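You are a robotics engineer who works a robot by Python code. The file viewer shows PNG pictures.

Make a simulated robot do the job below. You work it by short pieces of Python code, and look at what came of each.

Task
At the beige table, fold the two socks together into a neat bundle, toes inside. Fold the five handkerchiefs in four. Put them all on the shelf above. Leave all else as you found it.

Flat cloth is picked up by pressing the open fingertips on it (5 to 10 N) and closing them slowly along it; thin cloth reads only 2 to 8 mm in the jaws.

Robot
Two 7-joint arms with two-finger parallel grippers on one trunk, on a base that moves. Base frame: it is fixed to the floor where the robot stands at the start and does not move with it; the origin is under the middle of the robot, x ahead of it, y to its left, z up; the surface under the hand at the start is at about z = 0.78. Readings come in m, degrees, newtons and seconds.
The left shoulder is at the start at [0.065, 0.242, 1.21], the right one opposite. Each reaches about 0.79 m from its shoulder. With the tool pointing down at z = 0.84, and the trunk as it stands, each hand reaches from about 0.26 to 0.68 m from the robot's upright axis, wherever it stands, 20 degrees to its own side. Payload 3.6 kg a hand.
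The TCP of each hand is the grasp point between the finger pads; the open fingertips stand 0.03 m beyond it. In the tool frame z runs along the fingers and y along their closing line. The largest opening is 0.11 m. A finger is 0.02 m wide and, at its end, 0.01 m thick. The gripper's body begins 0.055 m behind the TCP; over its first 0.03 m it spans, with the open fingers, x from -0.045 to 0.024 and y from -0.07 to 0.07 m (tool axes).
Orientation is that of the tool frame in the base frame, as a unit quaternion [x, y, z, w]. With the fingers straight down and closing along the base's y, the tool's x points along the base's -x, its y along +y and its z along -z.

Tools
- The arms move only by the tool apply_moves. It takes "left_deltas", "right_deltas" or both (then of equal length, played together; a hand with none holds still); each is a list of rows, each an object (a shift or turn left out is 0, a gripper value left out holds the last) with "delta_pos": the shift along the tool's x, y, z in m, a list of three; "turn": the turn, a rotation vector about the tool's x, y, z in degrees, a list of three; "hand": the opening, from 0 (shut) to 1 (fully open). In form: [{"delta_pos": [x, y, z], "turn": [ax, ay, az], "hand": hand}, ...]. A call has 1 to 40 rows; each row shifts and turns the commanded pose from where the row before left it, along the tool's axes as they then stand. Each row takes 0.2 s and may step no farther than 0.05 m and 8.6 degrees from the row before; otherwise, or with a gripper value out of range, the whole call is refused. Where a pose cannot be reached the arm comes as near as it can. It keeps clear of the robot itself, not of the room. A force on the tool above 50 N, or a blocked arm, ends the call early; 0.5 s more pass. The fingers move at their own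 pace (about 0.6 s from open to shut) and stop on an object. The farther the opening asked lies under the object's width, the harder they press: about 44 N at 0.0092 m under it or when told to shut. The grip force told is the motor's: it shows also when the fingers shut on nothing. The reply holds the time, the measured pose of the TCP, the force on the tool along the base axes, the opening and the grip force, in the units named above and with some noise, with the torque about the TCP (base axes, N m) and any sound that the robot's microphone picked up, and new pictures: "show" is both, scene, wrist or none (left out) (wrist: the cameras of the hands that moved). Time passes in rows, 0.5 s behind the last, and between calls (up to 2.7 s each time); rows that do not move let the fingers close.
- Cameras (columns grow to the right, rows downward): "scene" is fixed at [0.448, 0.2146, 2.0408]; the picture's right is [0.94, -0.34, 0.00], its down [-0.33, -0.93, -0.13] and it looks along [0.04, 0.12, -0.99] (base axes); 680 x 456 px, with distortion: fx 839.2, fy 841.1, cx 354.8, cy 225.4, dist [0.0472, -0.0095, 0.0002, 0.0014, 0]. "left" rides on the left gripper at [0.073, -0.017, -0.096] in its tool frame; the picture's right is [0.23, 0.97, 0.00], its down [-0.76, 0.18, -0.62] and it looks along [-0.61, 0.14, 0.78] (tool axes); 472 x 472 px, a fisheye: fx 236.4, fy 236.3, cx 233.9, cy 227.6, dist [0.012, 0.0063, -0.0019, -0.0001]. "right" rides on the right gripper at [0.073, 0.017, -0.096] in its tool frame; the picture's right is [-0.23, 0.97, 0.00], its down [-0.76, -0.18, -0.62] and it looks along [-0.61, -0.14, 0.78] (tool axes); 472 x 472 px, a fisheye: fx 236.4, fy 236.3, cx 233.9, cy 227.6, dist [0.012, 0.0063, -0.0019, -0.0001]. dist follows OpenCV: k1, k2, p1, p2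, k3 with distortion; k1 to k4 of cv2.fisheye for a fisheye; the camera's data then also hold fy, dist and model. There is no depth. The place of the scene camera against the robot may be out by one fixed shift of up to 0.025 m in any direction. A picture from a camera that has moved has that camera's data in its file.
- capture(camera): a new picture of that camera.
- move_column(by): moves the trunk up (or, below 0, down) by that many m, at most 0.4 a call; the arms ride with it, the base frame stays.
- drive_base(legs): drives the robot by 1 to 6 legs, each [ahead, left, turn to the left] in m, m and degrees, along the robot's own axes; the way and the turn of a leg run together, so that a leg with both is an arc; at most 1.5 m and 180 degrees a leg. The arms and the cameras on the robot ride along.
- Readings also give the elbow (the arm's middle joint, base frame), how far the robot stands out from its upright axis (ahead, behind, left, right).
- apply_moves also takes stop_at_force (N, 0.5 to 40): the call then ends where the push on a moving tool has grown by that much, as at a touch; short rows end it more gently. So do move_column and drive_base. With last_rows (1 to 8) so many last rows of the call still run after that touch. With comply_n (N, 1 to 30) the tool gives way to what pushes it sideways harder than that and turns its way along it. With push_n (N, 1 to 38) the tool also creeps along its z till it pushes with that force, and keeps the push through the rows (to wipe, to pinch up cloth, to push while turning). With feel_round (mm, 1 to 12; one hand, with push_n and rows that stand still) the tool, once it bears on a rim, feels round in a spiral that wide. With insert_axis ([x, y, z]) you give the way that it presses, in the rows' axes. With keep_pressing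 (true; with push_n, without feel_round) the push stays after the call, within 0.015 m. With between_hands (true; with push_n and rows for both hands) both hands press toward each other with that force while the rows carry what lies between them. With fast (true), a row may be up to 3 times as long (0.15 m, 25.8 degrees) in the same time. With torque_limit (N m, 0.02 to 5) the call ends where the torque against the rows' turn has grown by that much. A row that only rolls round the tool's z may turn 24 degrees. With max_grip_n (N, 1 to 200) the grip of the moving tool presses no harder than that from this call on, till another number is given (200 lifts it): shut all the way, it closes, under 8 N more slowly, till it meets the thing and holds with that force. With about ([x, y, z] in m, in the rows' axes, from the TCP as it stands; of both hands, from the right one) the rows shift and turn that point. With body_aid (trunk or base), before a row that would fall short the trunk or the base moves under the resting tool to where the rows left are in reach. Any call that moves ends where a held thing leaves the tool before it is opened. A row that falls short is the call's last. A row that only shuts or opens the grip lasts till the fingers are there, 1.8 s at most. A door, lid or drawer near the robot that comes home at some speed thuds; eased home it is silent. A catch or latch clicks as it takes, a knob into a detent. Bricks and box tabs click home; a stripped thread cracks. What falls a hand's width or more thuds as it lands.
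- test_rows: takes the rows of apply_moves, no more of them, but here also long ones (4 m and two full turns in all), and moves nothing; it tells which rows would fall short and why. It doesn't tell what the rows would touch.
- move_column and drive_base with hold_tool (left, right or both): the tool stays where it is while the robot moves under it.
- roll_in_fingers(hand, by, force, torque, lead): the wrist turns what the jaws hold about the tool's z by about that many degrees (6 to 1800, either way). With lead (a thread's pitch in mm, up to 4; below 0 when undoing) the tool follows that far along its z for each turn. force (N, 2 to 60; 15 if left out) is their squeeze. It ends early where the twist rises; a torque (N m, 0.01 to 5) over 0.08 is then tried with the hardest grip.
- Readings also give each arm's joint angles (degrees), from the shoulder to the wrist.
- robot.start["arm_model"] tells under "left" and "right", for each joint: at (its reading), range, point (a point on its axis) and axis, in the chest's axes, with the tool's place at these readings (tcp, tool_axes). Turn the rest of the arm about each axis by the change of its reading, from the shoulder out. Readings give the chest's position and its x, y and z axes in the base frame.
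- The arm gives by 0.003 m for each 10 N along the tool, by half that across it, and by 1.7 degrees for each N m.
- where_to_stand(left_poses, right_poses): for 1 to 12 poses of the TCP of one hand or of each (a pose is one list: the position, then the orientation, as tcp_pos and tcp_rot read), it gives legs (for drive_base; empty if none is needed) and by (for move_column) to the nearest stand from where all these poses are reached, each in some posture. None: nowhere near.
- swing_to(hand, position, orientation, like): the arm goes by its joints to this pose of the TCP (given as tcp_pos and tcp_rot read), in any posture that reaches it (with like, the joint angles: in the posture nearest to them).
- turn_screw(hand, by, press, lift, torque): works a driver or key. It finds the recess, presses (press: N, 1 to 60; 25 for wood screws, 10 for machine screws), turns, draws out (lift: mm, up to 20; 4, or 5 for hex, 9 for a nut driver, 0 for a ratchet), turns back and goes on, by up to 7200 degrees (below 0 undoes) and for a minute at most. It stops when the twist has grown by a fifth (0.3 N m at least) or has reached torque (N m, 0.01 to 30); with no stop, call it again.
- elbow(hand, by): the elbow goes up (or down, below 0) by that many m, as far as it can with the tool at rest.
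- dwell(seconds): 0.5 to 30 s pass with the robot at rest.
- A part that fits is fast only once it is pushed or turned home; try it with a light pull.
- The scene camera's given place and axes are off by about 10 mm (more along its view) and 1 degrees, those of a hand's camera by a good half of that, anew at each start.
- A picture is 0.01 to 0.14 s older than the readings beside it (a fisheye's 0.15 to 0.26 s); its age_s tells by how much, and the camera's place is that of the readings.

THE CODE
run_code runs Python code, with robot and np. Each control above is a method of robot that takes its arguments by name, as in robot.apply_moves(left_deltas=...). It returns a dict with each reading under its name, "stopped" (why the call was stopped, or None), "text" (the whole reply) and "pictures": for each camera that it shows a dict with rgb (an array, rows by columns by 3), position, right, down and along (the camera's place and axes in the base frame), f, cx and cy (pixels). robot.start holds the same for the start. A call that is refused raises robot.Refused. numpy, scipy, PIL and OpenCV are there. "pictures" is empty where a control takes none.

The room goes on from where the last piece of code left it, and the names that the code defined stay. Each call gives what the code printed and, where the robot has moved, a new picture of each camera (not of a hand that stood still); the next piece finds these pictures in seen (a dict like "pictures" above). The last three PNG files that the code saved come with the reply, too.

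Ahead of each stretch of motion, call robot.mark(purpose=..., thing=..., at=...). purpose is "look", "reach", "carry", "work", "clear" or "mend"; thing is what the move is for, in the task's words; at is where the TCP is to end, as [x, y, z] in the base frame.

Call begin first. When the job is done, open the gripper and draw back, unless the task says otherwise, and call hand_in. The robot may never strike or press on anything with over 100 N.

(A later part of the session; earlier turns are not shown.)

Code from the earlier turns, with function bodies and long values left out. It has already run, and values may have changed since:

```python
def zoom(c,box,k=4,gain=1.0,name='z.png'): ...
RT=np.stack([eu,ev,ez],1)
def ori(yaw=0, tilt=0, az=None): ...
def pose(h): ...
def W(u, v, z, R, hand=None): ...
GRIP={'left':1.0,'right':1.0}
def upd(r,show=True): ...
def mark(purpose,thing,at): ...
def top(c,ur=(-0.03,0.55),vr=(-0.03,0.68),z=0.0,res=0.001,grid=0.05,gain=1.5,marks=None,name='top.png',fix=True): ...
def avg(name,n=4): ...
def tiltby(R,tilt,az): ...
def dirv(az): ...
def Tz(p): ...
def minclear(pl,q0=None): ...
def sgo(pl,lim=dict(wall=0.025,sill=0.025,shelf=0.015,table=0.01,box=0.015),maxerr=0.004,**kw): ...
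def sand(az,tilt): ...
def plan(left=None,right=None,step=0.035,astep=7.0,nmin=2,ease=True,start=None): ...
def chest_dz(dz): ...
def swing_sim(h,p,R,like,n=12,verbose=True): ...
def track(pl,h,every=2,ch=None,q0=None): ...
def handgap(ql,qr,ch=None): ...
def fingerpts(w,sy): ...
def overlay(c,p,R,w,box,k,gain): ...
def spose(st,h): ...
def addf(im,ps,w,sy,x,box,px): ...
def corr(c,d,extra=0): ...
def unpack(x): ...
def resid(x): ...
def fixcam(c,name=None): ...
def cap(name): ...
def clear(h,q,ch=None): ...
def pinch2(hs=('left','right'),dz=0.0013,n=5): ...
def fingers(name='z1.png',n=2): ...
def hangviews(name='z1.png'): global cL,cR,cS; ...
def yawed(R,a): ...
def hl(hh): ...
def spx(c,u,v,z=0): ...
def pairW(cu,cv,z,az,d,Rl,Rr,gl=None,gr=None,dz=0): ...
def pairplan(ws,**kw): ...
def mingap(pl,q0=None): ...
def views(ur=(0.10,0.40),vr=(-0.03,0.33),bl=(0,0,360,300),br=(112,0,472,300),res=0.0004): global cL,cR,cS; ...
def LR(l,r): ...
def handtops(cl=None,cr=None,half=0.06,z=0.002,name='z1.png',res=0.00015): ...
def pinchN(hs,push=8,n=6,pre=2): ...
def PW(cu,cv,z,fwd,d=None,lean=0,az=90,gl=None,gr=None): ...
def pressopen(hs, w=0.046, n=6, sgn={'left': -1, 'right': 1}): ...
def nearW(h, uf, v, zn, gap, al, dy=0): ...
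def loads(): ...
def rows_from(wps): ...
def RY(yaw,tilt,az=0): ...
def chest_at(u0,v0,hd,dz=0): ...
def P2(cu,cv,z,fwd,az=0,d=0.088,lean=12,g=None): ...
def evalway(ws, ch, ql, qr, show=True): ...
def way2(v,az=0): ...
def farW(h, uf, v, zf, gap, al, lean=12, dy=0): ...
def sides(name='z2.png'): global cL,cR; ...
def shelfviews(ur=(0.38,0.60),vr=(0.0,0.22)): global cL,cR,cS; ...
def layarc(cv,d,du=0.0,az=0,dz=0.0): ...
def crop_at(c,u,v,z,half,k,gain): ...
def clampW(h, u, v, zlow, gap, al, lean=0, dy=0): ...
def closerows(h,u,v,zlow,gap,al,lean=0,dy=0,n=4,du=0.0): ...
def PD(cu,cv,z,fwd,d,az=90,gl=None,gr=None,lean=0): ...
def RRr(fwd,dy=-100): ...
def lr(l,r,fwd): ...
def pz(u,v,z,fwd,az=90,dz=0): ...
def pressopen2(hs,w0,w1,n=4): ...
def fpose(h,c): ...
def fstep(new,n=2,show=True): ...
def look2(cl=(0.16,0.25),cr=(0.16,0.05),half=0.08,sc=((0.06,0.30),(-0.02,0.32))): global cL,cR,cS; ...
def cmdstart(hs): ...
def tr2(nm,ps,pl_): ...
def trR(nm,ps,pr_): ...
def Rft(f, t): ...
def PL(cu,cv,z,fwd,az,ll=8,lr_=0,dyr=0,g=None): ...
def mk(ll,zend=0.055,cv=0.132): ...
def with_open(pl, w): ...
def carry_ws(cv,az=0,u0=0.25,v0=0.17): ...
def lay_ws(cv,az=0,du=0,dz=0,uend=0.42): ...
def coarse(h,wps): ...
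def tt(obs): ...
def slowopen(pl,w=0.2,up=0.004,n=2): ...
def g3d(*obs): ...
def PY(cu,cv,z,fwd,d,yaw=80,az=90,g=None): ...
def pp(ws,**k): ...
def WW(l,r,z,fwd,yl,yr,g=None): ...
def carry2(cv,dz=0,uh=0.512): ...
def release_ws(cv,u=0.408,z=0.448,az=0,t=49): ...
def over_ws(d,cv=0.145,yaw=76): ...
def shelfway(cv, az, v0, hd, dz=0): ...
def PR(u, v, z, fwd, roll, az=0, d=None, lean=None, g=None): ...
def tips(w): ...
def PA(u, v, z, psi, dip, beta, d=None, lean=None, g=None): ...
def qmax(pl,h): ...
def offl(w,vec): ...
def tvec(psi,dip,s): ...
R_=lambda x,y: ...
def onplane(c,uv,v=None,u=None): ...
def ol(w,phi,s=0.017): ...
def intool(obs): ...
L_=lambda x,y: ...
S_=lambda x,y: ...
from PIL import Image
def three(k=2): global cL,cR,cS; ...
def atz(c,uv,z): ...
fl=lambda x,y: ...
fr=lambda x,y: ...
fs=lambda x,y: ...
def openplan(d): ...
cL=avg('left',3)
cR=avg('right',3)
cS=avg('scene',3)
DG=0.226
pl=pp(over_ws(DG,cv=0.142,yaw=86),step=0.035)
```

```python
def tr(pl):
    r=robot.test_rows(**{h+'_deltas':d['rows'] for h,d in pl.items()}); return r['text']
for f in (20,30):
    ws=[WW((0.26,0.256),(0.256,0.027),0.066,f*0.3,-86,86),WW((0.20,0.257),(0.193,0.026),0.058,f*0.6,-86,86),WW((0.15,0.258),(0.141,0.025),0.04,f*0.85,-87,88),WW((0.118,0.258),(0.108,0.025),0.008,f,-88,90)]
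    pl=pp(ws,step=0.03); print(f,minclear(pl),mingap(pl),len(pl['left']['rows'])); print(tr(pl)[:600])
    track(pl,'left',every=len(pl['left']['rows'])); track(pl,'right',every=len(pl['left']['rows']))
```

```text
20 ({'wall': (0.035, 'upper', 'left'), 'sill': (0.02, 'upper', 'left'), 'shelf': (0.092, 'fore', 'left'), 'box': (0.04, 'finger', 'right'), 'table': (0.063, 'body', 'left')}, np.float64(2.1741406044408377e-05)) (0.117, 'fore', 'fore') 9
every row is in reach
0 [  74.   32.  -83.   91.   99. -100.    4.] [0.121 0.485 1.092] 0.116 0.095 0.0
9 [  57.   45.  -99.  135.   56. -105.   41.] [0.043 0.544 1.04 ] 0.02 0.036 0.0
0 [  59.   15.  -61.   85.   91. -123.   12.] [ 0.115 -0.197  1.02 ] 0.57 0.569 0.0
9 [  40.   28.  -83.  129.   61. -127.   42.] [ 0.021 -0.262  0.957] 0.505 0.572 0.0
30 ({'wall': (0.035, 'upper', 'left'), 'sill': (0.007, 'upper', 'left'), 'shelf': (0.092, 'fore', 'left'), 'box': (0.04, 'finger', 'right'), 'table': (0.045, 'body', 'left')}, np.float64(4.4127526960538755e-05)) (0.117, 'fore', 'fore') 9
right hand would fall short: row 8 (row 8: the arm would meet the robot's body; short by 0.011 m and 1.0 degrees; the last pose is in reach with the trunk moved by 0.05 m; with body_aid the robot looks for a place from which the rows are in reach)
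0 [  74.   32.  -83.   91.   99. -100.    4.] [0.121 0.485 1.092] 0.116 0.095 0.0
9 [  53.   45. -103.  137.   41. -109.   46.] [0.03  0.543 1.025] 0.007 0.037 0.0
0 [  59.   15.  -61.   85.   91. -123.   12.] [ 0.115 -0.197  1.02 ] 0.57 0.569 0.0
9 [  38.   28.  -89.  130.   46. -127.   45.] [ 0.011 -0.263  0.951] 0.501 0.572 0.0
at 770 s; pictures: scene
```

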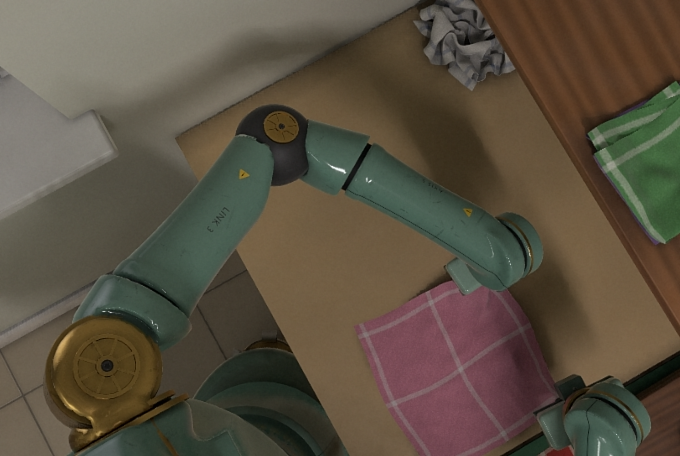

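```python
ws=[WW((0.342,0.256),(0.342,0.029),0.052,5,-86,86),WW((0.30,0.257),(0.297,0.028),0.066,8,-86,86),WW((0.235,0.257),(0.229,0.027),0.056,14,-86,86),WW((0.19,0.258),(0.181,0.026),0.038,19,-87,88),WW((0.168,0.258),(0.158,0.026),0.024,22,-88,90)]
pl=pp(ws,step=0.025); print(minclear(pl),mingap(pl),len(pl['left']['rows']))
print([round(float(Tz(p+0.03*R[:,2])[0]),3) for p,R in zip(pl['left']['p'],pl['left']['R'])])
pl1=pp(ws[:1],step=0.02); st={h:(pl1[h]['p'][-1],pl1[h]['R'][-1]) for h in pl1}
pl2=pp(ws[1:],step=0.028,start=st)
def cat(a,b): return {h:dict(rows=a[h]['rows']+b[h]['rows'],p=np.r_[a[h]['p'],b[h]['p'][1:]],R=np.r_[a[h]['R'],b[h]['R'][1:]],g=np.r_[a[h]['g'],b[h]['g'][1:]]) for h in a}
pl=cat(pl1,pl2); print(minclear(pl),len(pl['left']['rows']))
mark('work','pink handkerchief',pl['right']['p'][-1])
r=sgo(pl)
look2(cl=(0.19,0.25),cr=(0.18,0.04),half=0.08,sc=((0.08,0.32),(-0.02,0.32)))
```

```text
({'wall': (0.038, 'upper', 'left'), 'sill': (0.033, 'upper', 'left'), 'shelf': (0.086, 'fore', 'left'), 'box': (0.039, 'finger', 'right'), 'table': (0.075, 'body', 'left')}, np.float64(2.5491352298520116e-05)) (0.117, 'fore', 'fore') 11
[0.306, 0.321, 0.34, 0.334, 0.306, 0.282, 0.259, 0.236, 0.214, 0.192, 0.176, 0.168]
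({'wall': (0.038, 'upper', 'left'), 'sill': (0.033, 'upper', 'left'), 'shelf': (0.086, 'fore', 'left'), 'box': (0.039, 'finger', 'right'), 'table': (0.075, 'body', 'left')}, np.float64(9.957146275394923e-05)) 13
  | left joints allow a turn about the tool's z of: [230.0, -200.0]
  | right joints allow a turn about the tool's z of: [170.0, -250.0]
  | stops so far: 1
left tip [0.1679 0.2586 0.0238] w 0.0015 F [-0.3, -0.1, 0.2] elbowT [0.052 0.544 1.051] q [60, 45, -93, 131, 60, -102, 34]
right tip [0.1577 0.0272 0.0243] w 0.0013 F [-0.4, 0.4, 0.1] elbowT [ 0.035 -0.255  0.963] q [42, 27, -77, 125, 63, -126, 36]
at 774 s; pictures: scene, right, left, z1.png, top.png
```

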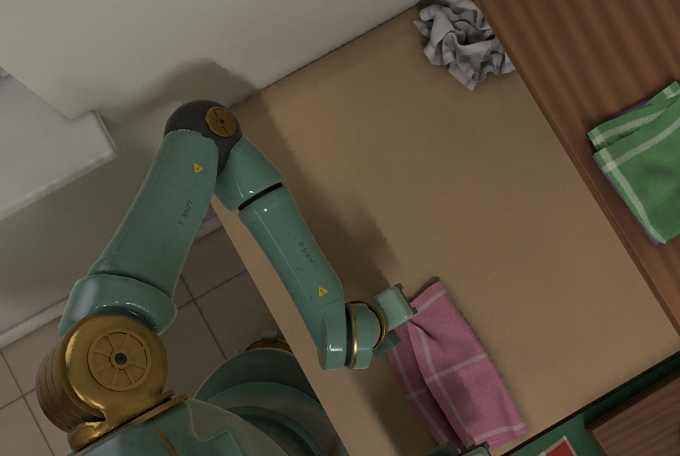

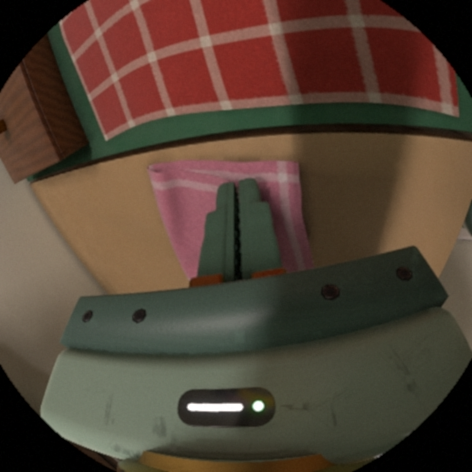

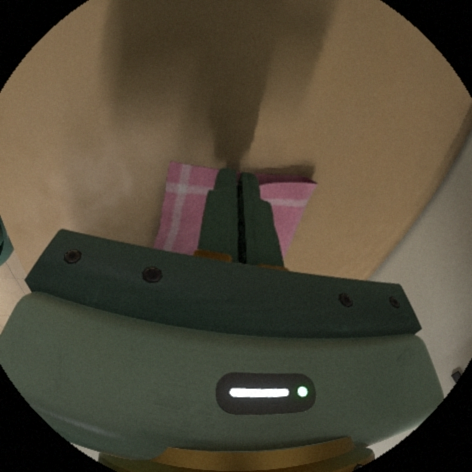

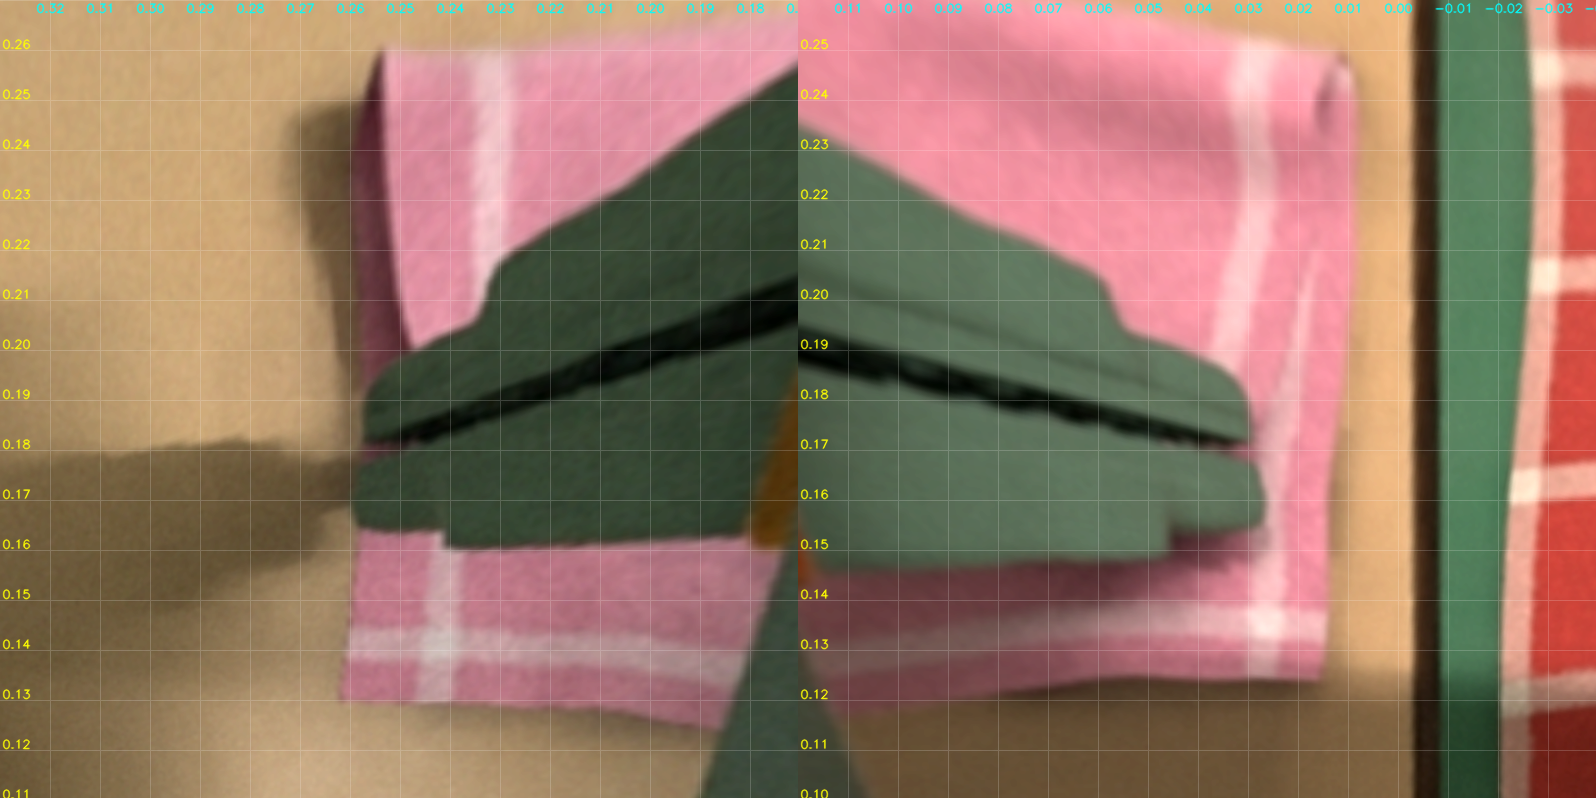

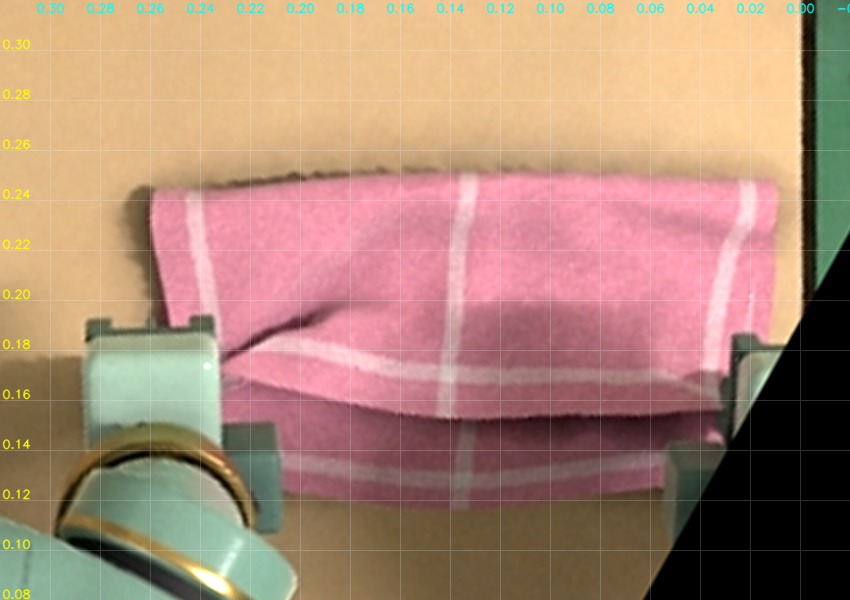

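```python
pl=pp([WW((0.152,0.2578),(0.147,0.023),0.016,22,-88,90),WW((0.142,0.2572),(0.141,0.0215),0.0085,21,-88,90)],step=0.012)
print(minclear(pl))
mark('work','pink handkerchief',pl['right']['p'][-1])
r=sgo(pl,lim=dict(wall=0.025,sill=0.018,shelf=0.015,table=0.01,box=0.015))
sides()
```

```text
({'wall': (0.036, 'upper', 'left'), 'sill': (0.022, 'upper', 'left'), 'shelf': (0.27, 'fore', 'left'), 'box': (0.15, 'finger', 'right'), 'table': (0.062, 'body', 'left')}, np.float64(0.00015512030555873803))
  | left joints allow a turn about the tool's z of: [240.0, -210.0]
  | right joints allow a turn about the tool's z of: [180.0, -250.0]
  | stops so far: 1
left tip [0.1414 0.2574 0.0083] w 0.0015 F [-0.1, 0.1, 0.4] elbowT [0.044 0.542 1.038] q [57, 45, -95, 132, 57, -104, 37]
right tip [0.1414 0.0212 0.0079] w 0.0014 F [0.3, 0.2, 1.9] elbowT [ 0.023 -0.264  0.96 ] q [40, 28, -78, 125, 59, -123, 35]
at 775 s; pictures: scene, right, left, z2.png
```

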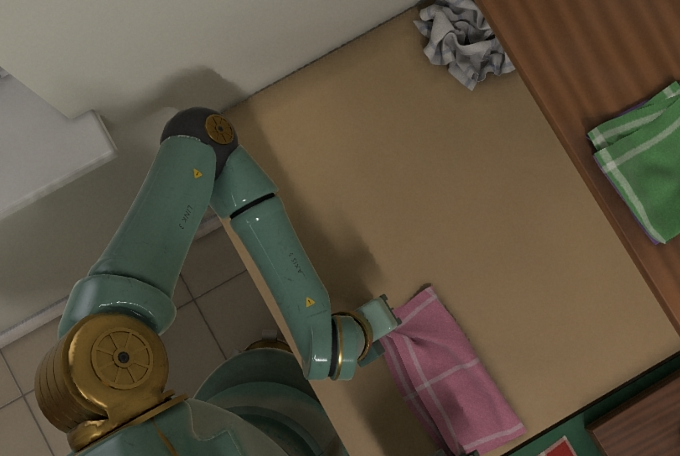

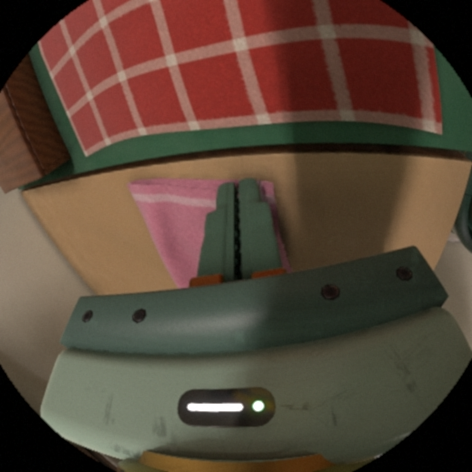

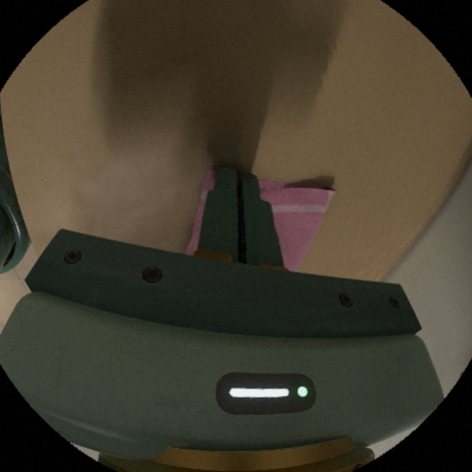

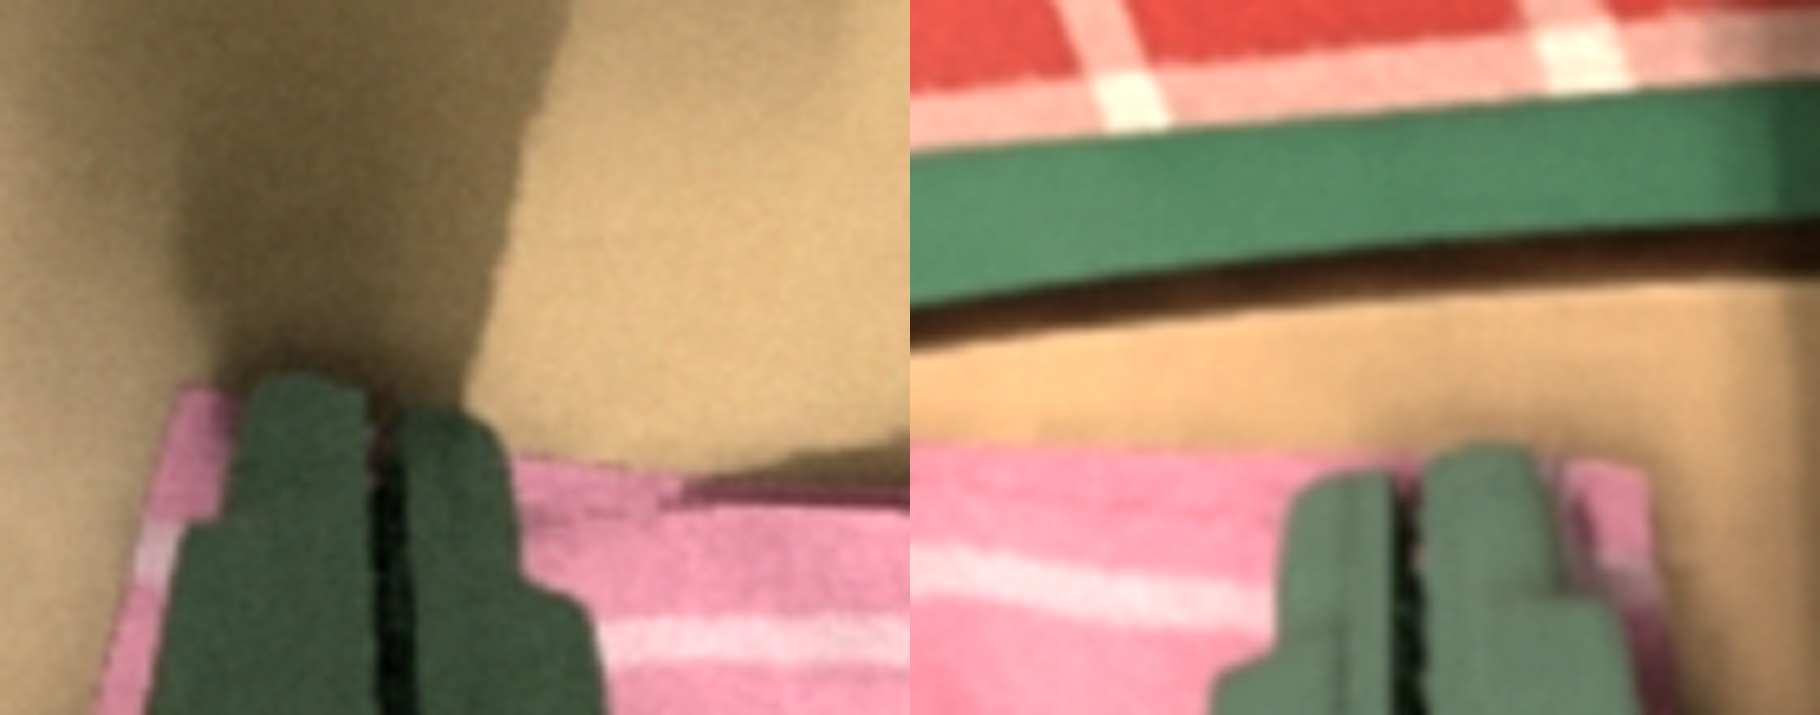

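```python
pl=pp([WW((0.139,0.2572),(0.139,0.0215),0.028,17,-88,90),WW((0.148,0.245),(0.155,0.03),0.065,8,-72,102)],step=0.025)
slowopen(pl,w=0.3,up=0.006,n=3); print(minclear(pl))
mark('clear','pink handkerchief',pl['right']['p'][-1])
r=sgo(pl,lim=dict(wall=0.025,sill=0.018,shelf=0.015,table=0.01,box=0.015))
look2(cl=(0.18,0.22),cr=(0.18,0.06),half=0.08,sc=((0.08,0.32),(-0.02,0.32)))
```

```text
({'wall': (0.036, 'upper', 'left'), 'sill': (0.021, 'upper', 'left'), 'shelf': (0.217, 'fore', 'right'), 'box': (0.154, 'body', 'right'), 'table': (0.061, 'body', 'left')}, np.float64(0.00012147780601957402))
  | left joints allow a turn about the tool's z of: [220.0, -120.0]
  | right joints allow a turn about the tool's z of: [140.0, -210.0]
  | stops so far: 1
left tip [0.1483 0.244  0.0709] w 0.0324 F [0.0, 0.4, 0.1] elbowT [0.084 0.531 1.078] q [69, 42, -88, 131, 90, -111, 52]
right tip [0.1551 0.0309 0.0714] w 0.0334 F [-0.3, -0.3, 0.6] elbowT [ 0.076 -0.245  0.994] q [52, 25, -70, 123, 97, -138, 32]
at 777 s; pictures: scene, right, left, z1.png, top.png
```

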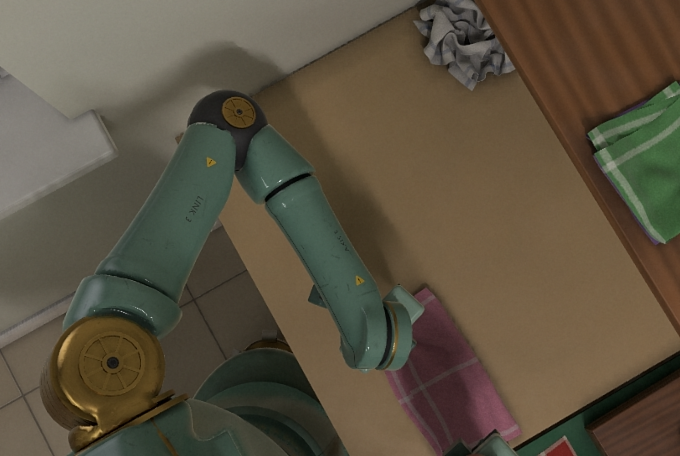

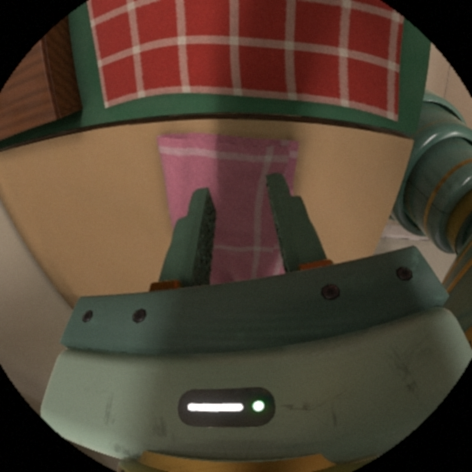

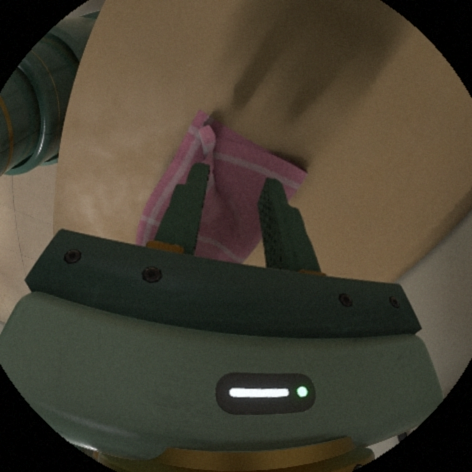

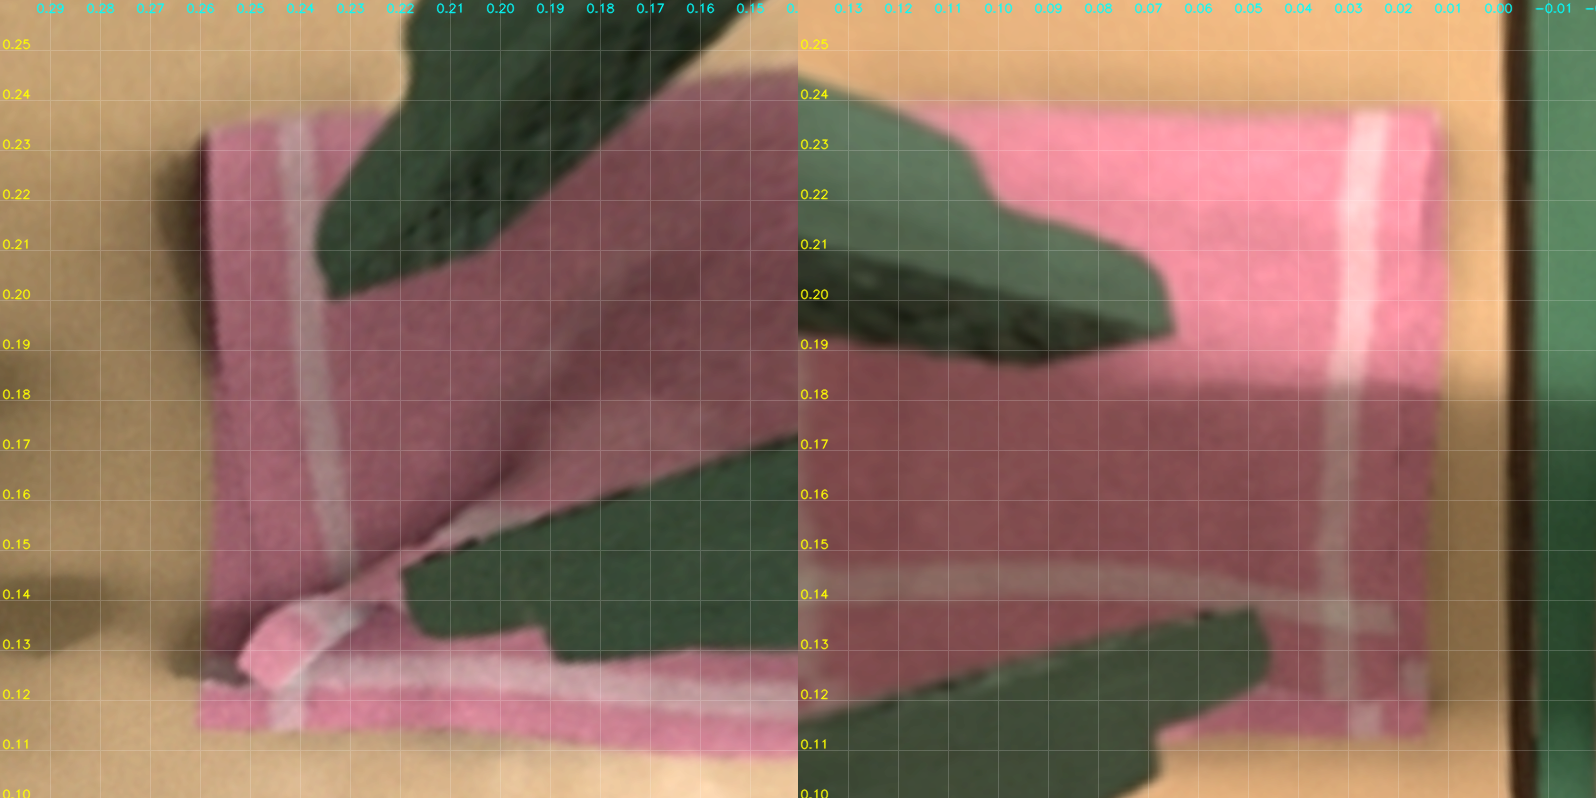

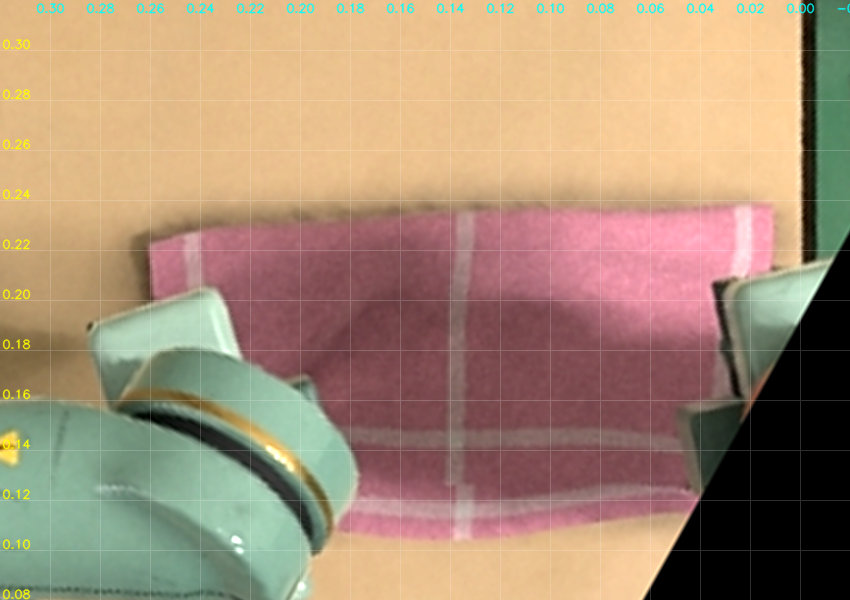

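```python
cL=avg('left',8); cR=avg('right',6)
zoom(cL,(130,90,320,270),5.5,2.6,'zl.png'); zoom(cR,(140,110,330,300),5,2.2,'zr.png'); print(Tz(cL['position']))
```

```text
[0.09534305 0.3024952  0.19337959]
at 777 s; pictures: zl.png, zr.png
```

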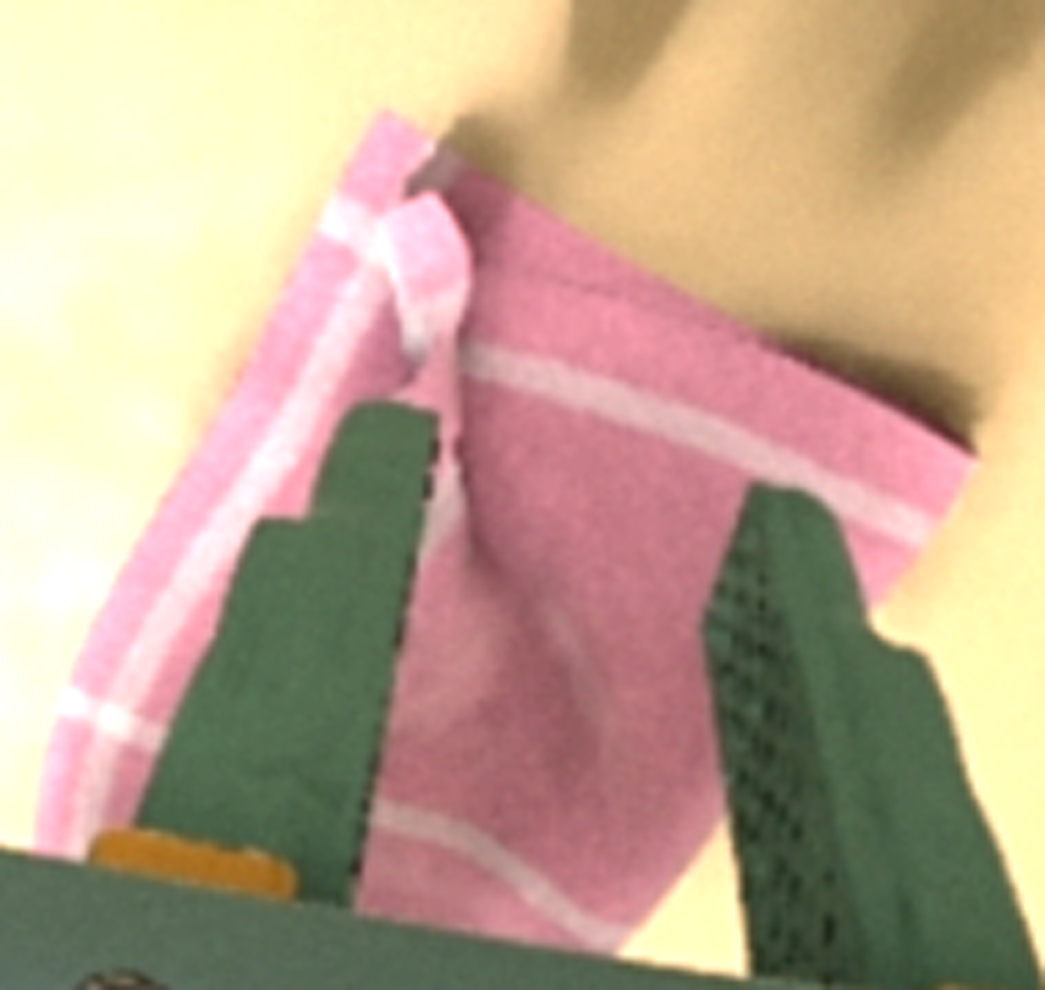

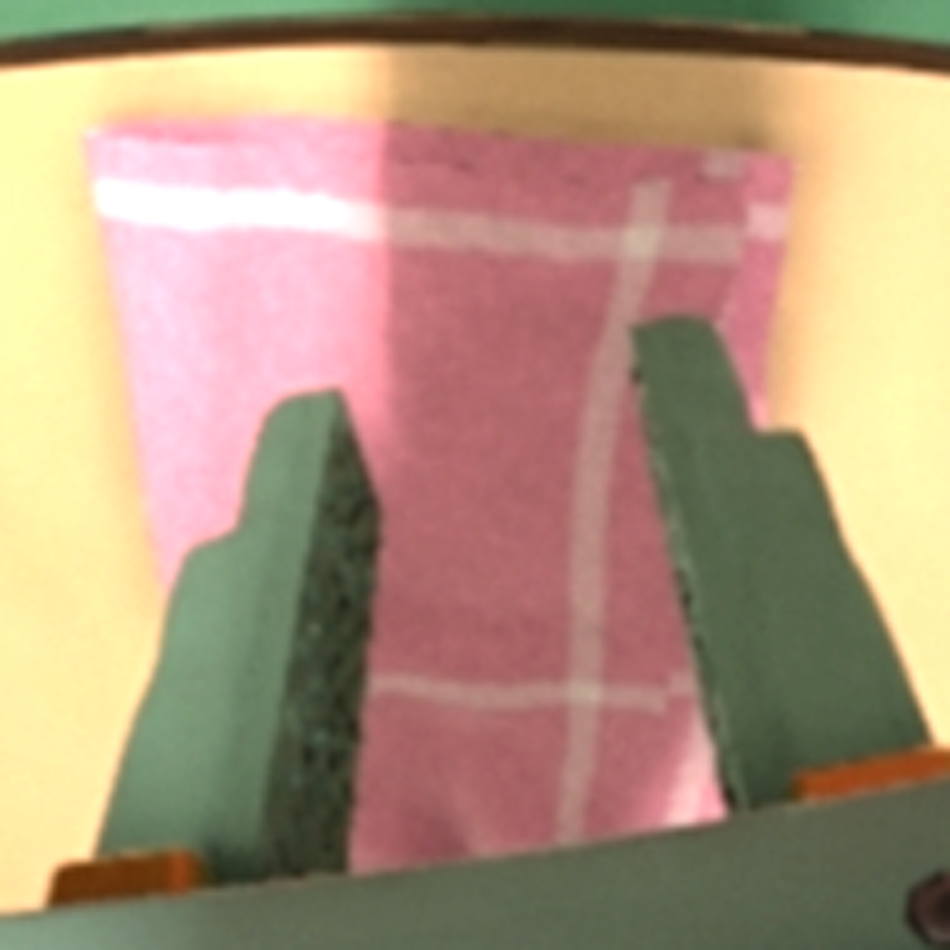

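```python
def spread(h,w0,w1,keep,n=5,push=4,pre=2):
    # open from w0 to w1 under a light press; keep=+1: the finger on the tool's +y side stays, -1: the other, 0: both move
    d=-keep*(w1-w0)/2/n
    rows=[{'delta_pos':[0,0,0.0006]} for _ in range(pre)]+[{'delta_pos':[0,float(d),0],'hand':float((w0+(w1-w0)*(i+1)/n)/0.11)} for i in range(n)]+[{'delta_pos':[0,0,0]}]
    r=upd(robot.apply_moves(**{h+'_deltas':rows},push_n=push)); GRIP[h]=w1/0.11; return r
Rs=ori(-78,0); print(RT.T@Rs[:,1])
pl=plan(left=[W(0.164,0.212,0.03,Rs,0.3),W(0.165,0.206,0.0042,Rs,0.3)],step=0.022)
print(minclear(pl),mingap(pl))
mark('mend','pink handkerchief',pl['left']['p'][-1])
r=sgo(pl)
cL=avg('left',5); zoom(cL,(130,110,340,260),5,2.4,'zl.png')
```

```text
[0.9781476  0.20791169 0.        ]
({'wall': (0.05, 'upper', 'left'), 'sill': (0.071, 'upper', 'left'), 'shelf': (0.198, 'fore', 'left'), 'box': (0.214, 'body', 'left'), 'table': (0.086, 'body', 'left')}, np.float64(0.00012683472325469223)) (0.064, 'fore', 'body')
  | left joints allow a turn about the tool's z of: [200.0, -130.0]
  | stops so far: 1
left tip [0.1646 0.2062 0.0037] w 0.0324 F [0.4, -0.2, 0.4] elbowT [0.093 0.485 1.04 ] q [63, 32, -88, 112, 89, -104, 35]
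right tip [0.1551 0.0307 0.0713] w 0.0334 F [-0.1, -0.2, 0.6] elbowT [ 0.075 -0.244  0.994] q [52, 25, -70, 123, 97, -138, 32]
at 779 s; pictures: scene, left, zl.png
```

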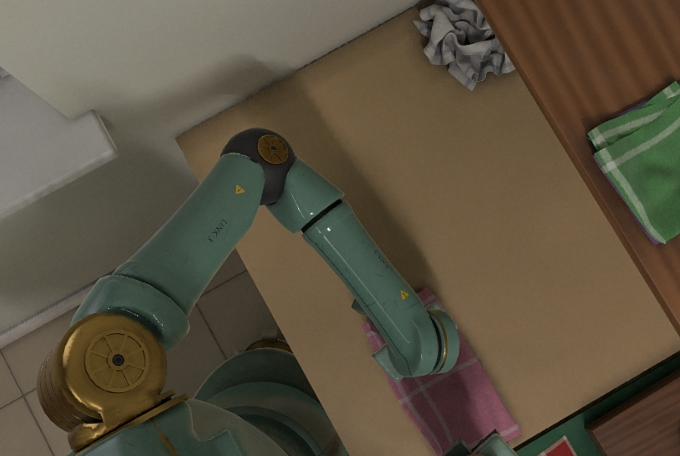

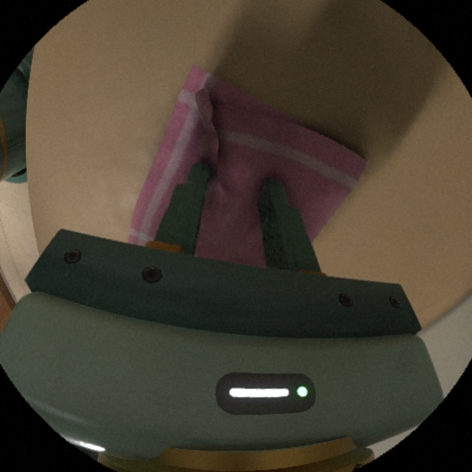

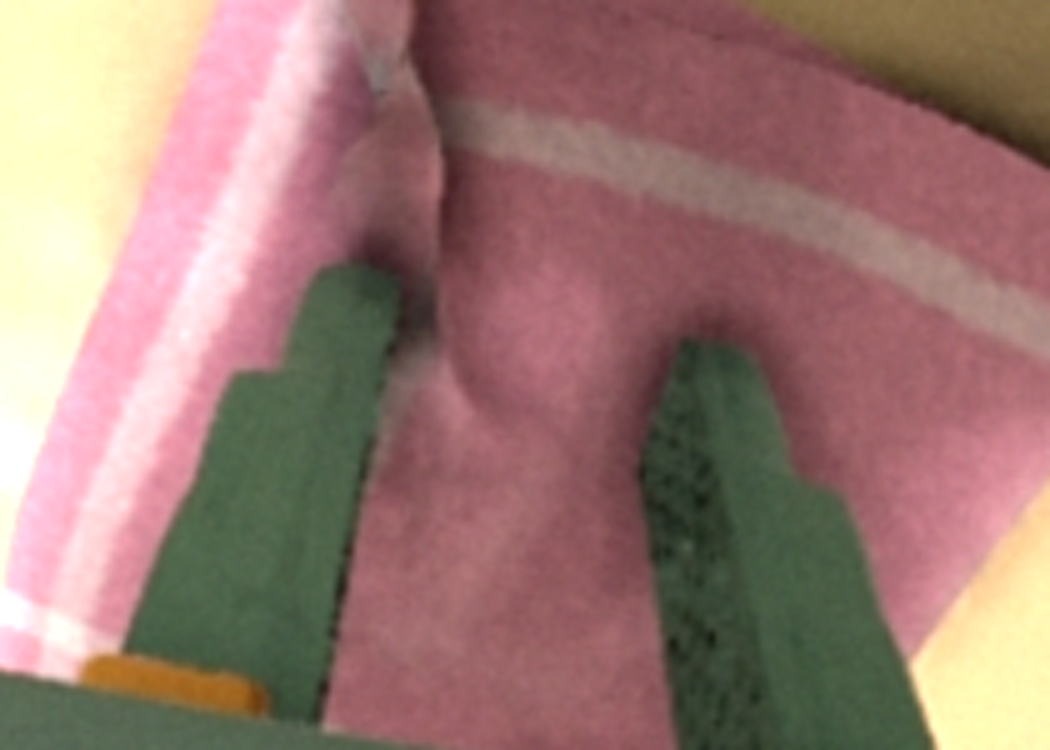

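```python
mark('mend','pink handkerchief',pose('left')[0])
r=spread('left',0.033,0.055,+1,n=5,push=4)
cL=avg('left',5); zoom(cL,(110,40,380,260),4,2.4,'zl.png')
```

```text
| left joints allow a turn about the tool's z of: [210.0, -130.0]
  | stops so far: 1
left tip [0.1547 0.2045 0.0027] w 0.055 F [1.2, 0.2, 3.5] elbowT [0.091 0.487 1.038] q [62, 32, -88, 114, 88, -104, 37]
right tip [0.155  0.0307 0.0713] w 0.0334 F [-0.1, -0.2, 0.6] elbowT [ 0.075 -0.244  0.994] q [52, 25, -70, 123, 97, -138, 32]
at 781 s; pictures: scene, left, zl.png
```

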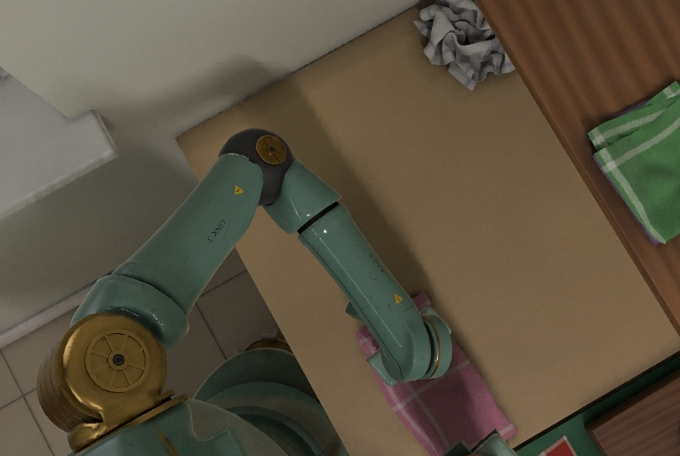

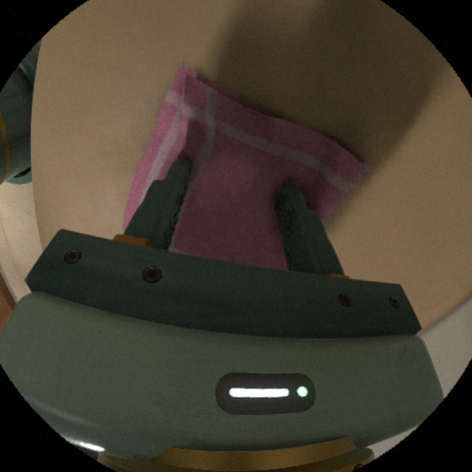

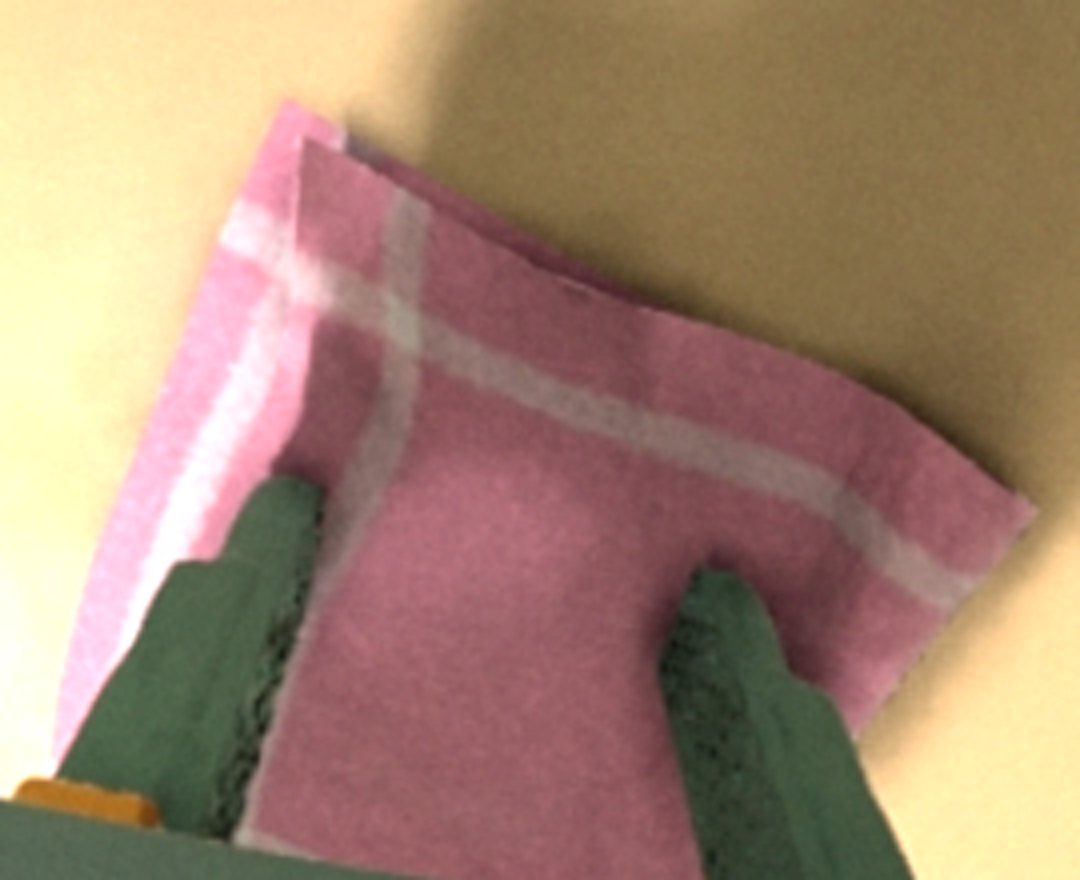

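```python
def low(h,d=0.001):
    p,R=pose(h); return (p-np.array([0,0,d]),R)
ws=[(W(0.153,0.203,0.028,ori(-72,2),0.5),W(0.18,0.045,0.07,ori(120,8),0.35)),P2(0.183,0.128,0.05,0,55,d=0.125,lean=12,g=0.5),P2(0.178,0.135,0.04,0,90,d=0.082,lean=13,g=0.5)]
pl=pp(ws,step=0.03,astep=8); print(minclear(pl),mingap(pl),len(pl['left']['rows'])); print(tr(pl)[:500])
track(pl,'left',every=4); track(pl,'right',every=4)
cS=avg('scene',3); top(cS,(0.06,0.30),(-0.02,0.32),res=0.0004,grid=0.02,gain=2,fix=False)
```

```text
({'wall': (0.084, 'upper', 'left'), 'sill': (0.083, 'upper', 'left'), 'shelf': (0.115, 'fore', 'right'), 'box': (0.098, 'cam', 'right'), 'table': (0.084, 'body', 'left')}, np.float64(0.0001460487716720661)) (0.022, 'body', 'fore') 15
every row is in reach
0 [  62.   32.  -88.  114.   88. -104.   36.] [0.09  0.486 1.038] 0.085 0.094 0.0
4 [  64.   34.  -87.  118.   91. -105.   45.] [0.094 0.494 1.05 ] 0.085 0.086 0.0001
8 [  63.   33.  -88.  127.   82. -106.   81.] [0.091 0.489 1.041] 0.085 0.091 0.0
12 [  62.   26.  -89.  126.   80. -115.  119.] [0.102 0.452 1.028] 0.109 0.128 0.0
0 [  52.   25.  -70.  123.   97. -138.   32.] [ 0.076 -0.245  0.993] 0.521 0.561 0.0
4 [  50.   22.  -59.  110.  105. -132.   -1.] [ 0.076 -0.231  0.987] 0.54 0.543 0.0
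8 [  51.   10.  -54.   90.  103. -134.  -29.] [ 0.091 -0.173  0.986] 0.522 0.5 0.0
12 [  53.    1.  -55.   77.  102. -137.  -53.] [ 0.098 -0.122  0.992] 0.476 0.457 0.0
at 781 s; pictures: scene, top.png
```

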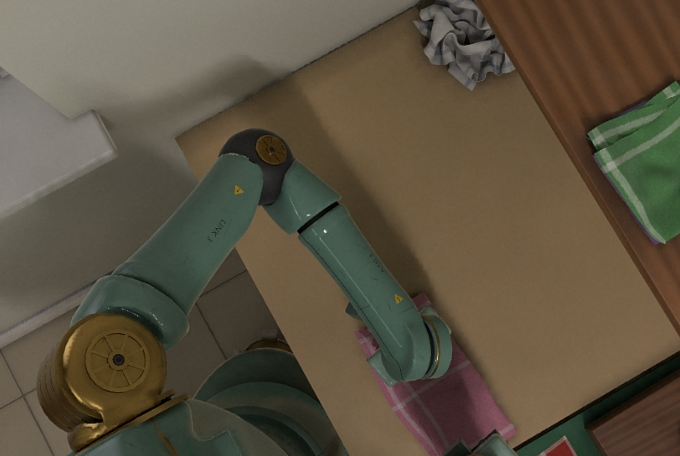

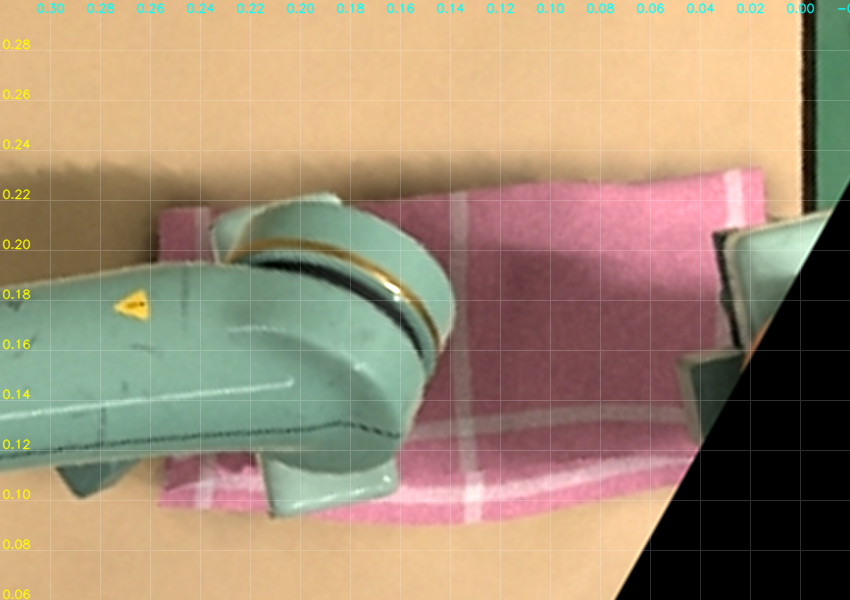

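```python
C2=np.array([0.1695,0.135]); AZ=93; D2=0.079; LN=13; g6=0.052/0.11
ws=[(W(0.153,0.203,0.028,ori(-72,2),0.5),W(0.18,0.045,0.07,ori(120,8),0.35)),P2(0.178,0.128,0.05,0,56,d=0.128,lean=13,g=g6),P2(*C2,0.028,0,AZ,d=D2,lean=LN,g=g6)]
pl=pp(ws,step=0.03,astep=8); print(minclear(pl),mingap(pl),len(pl['left']['rows'])); print(tr(pl)[:500])
mark('reach','pink handkerchief',pl['left']['p'][-1])
r=sgo(pl)
cL=avg('left',3); cR=avg('right',3)
a=top(cL,(0.06,0.26),(-0.01,0.29),res=0.0003,grid=0.02,gain=2.2,name=None,fix=False,marks=[C2+dirv(90+AZ)*D2/2,C2-dirv(90+AZ)*D2/2]); Image.fromarray(a).save('zl.png')
b=top(cR,(0.06,0.26),(-0.01,0.29),res=0.0003,grid=0.02,gain=1.8,name=None,fix=False,marks=[C2+dirv(90+AZ)*D2/2,C2-dirv(90+AZ)*D2/2]); Image.fromarray(b).save('zr.png')
```

```text
({'wall': (0.082, 'upper', 'left'), 'sill': (0.08, 'upper', 'left'), 'shelf': (0.115, 'fore', 'right'), 'box': (0.097, 'cam', 'right'), 'table': (0.084, 'body', 'left')}, np.float64(0.00013820226430043584)) (0.019, 'body', 'fore') 16
every row is in reach
  | left joints allow a turn about the tool's z of: [320.0, -30.0]
  | right joints allow a turn about the tool's z of: [250.0, -100.0]
  | stops so far: 1
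left tip [0.1296 0.1325 0.0265] w 0.0521 F [-0.4, 0.2, 0.2] elbowT [0.104 0.417 1.012] q [60, 19, -92, 120, 81, -121, 142]
right tip [0.2097 0.1366 0.0276] w 0.0504 F [0.0, 0.2, 0.7] elbowT [ 0.092 -0.095  0.989] q [52, -4, -58, 74, 100, -139, -69]
at 784 s; pictures: scene, right, left, zl.png, zr.png
```

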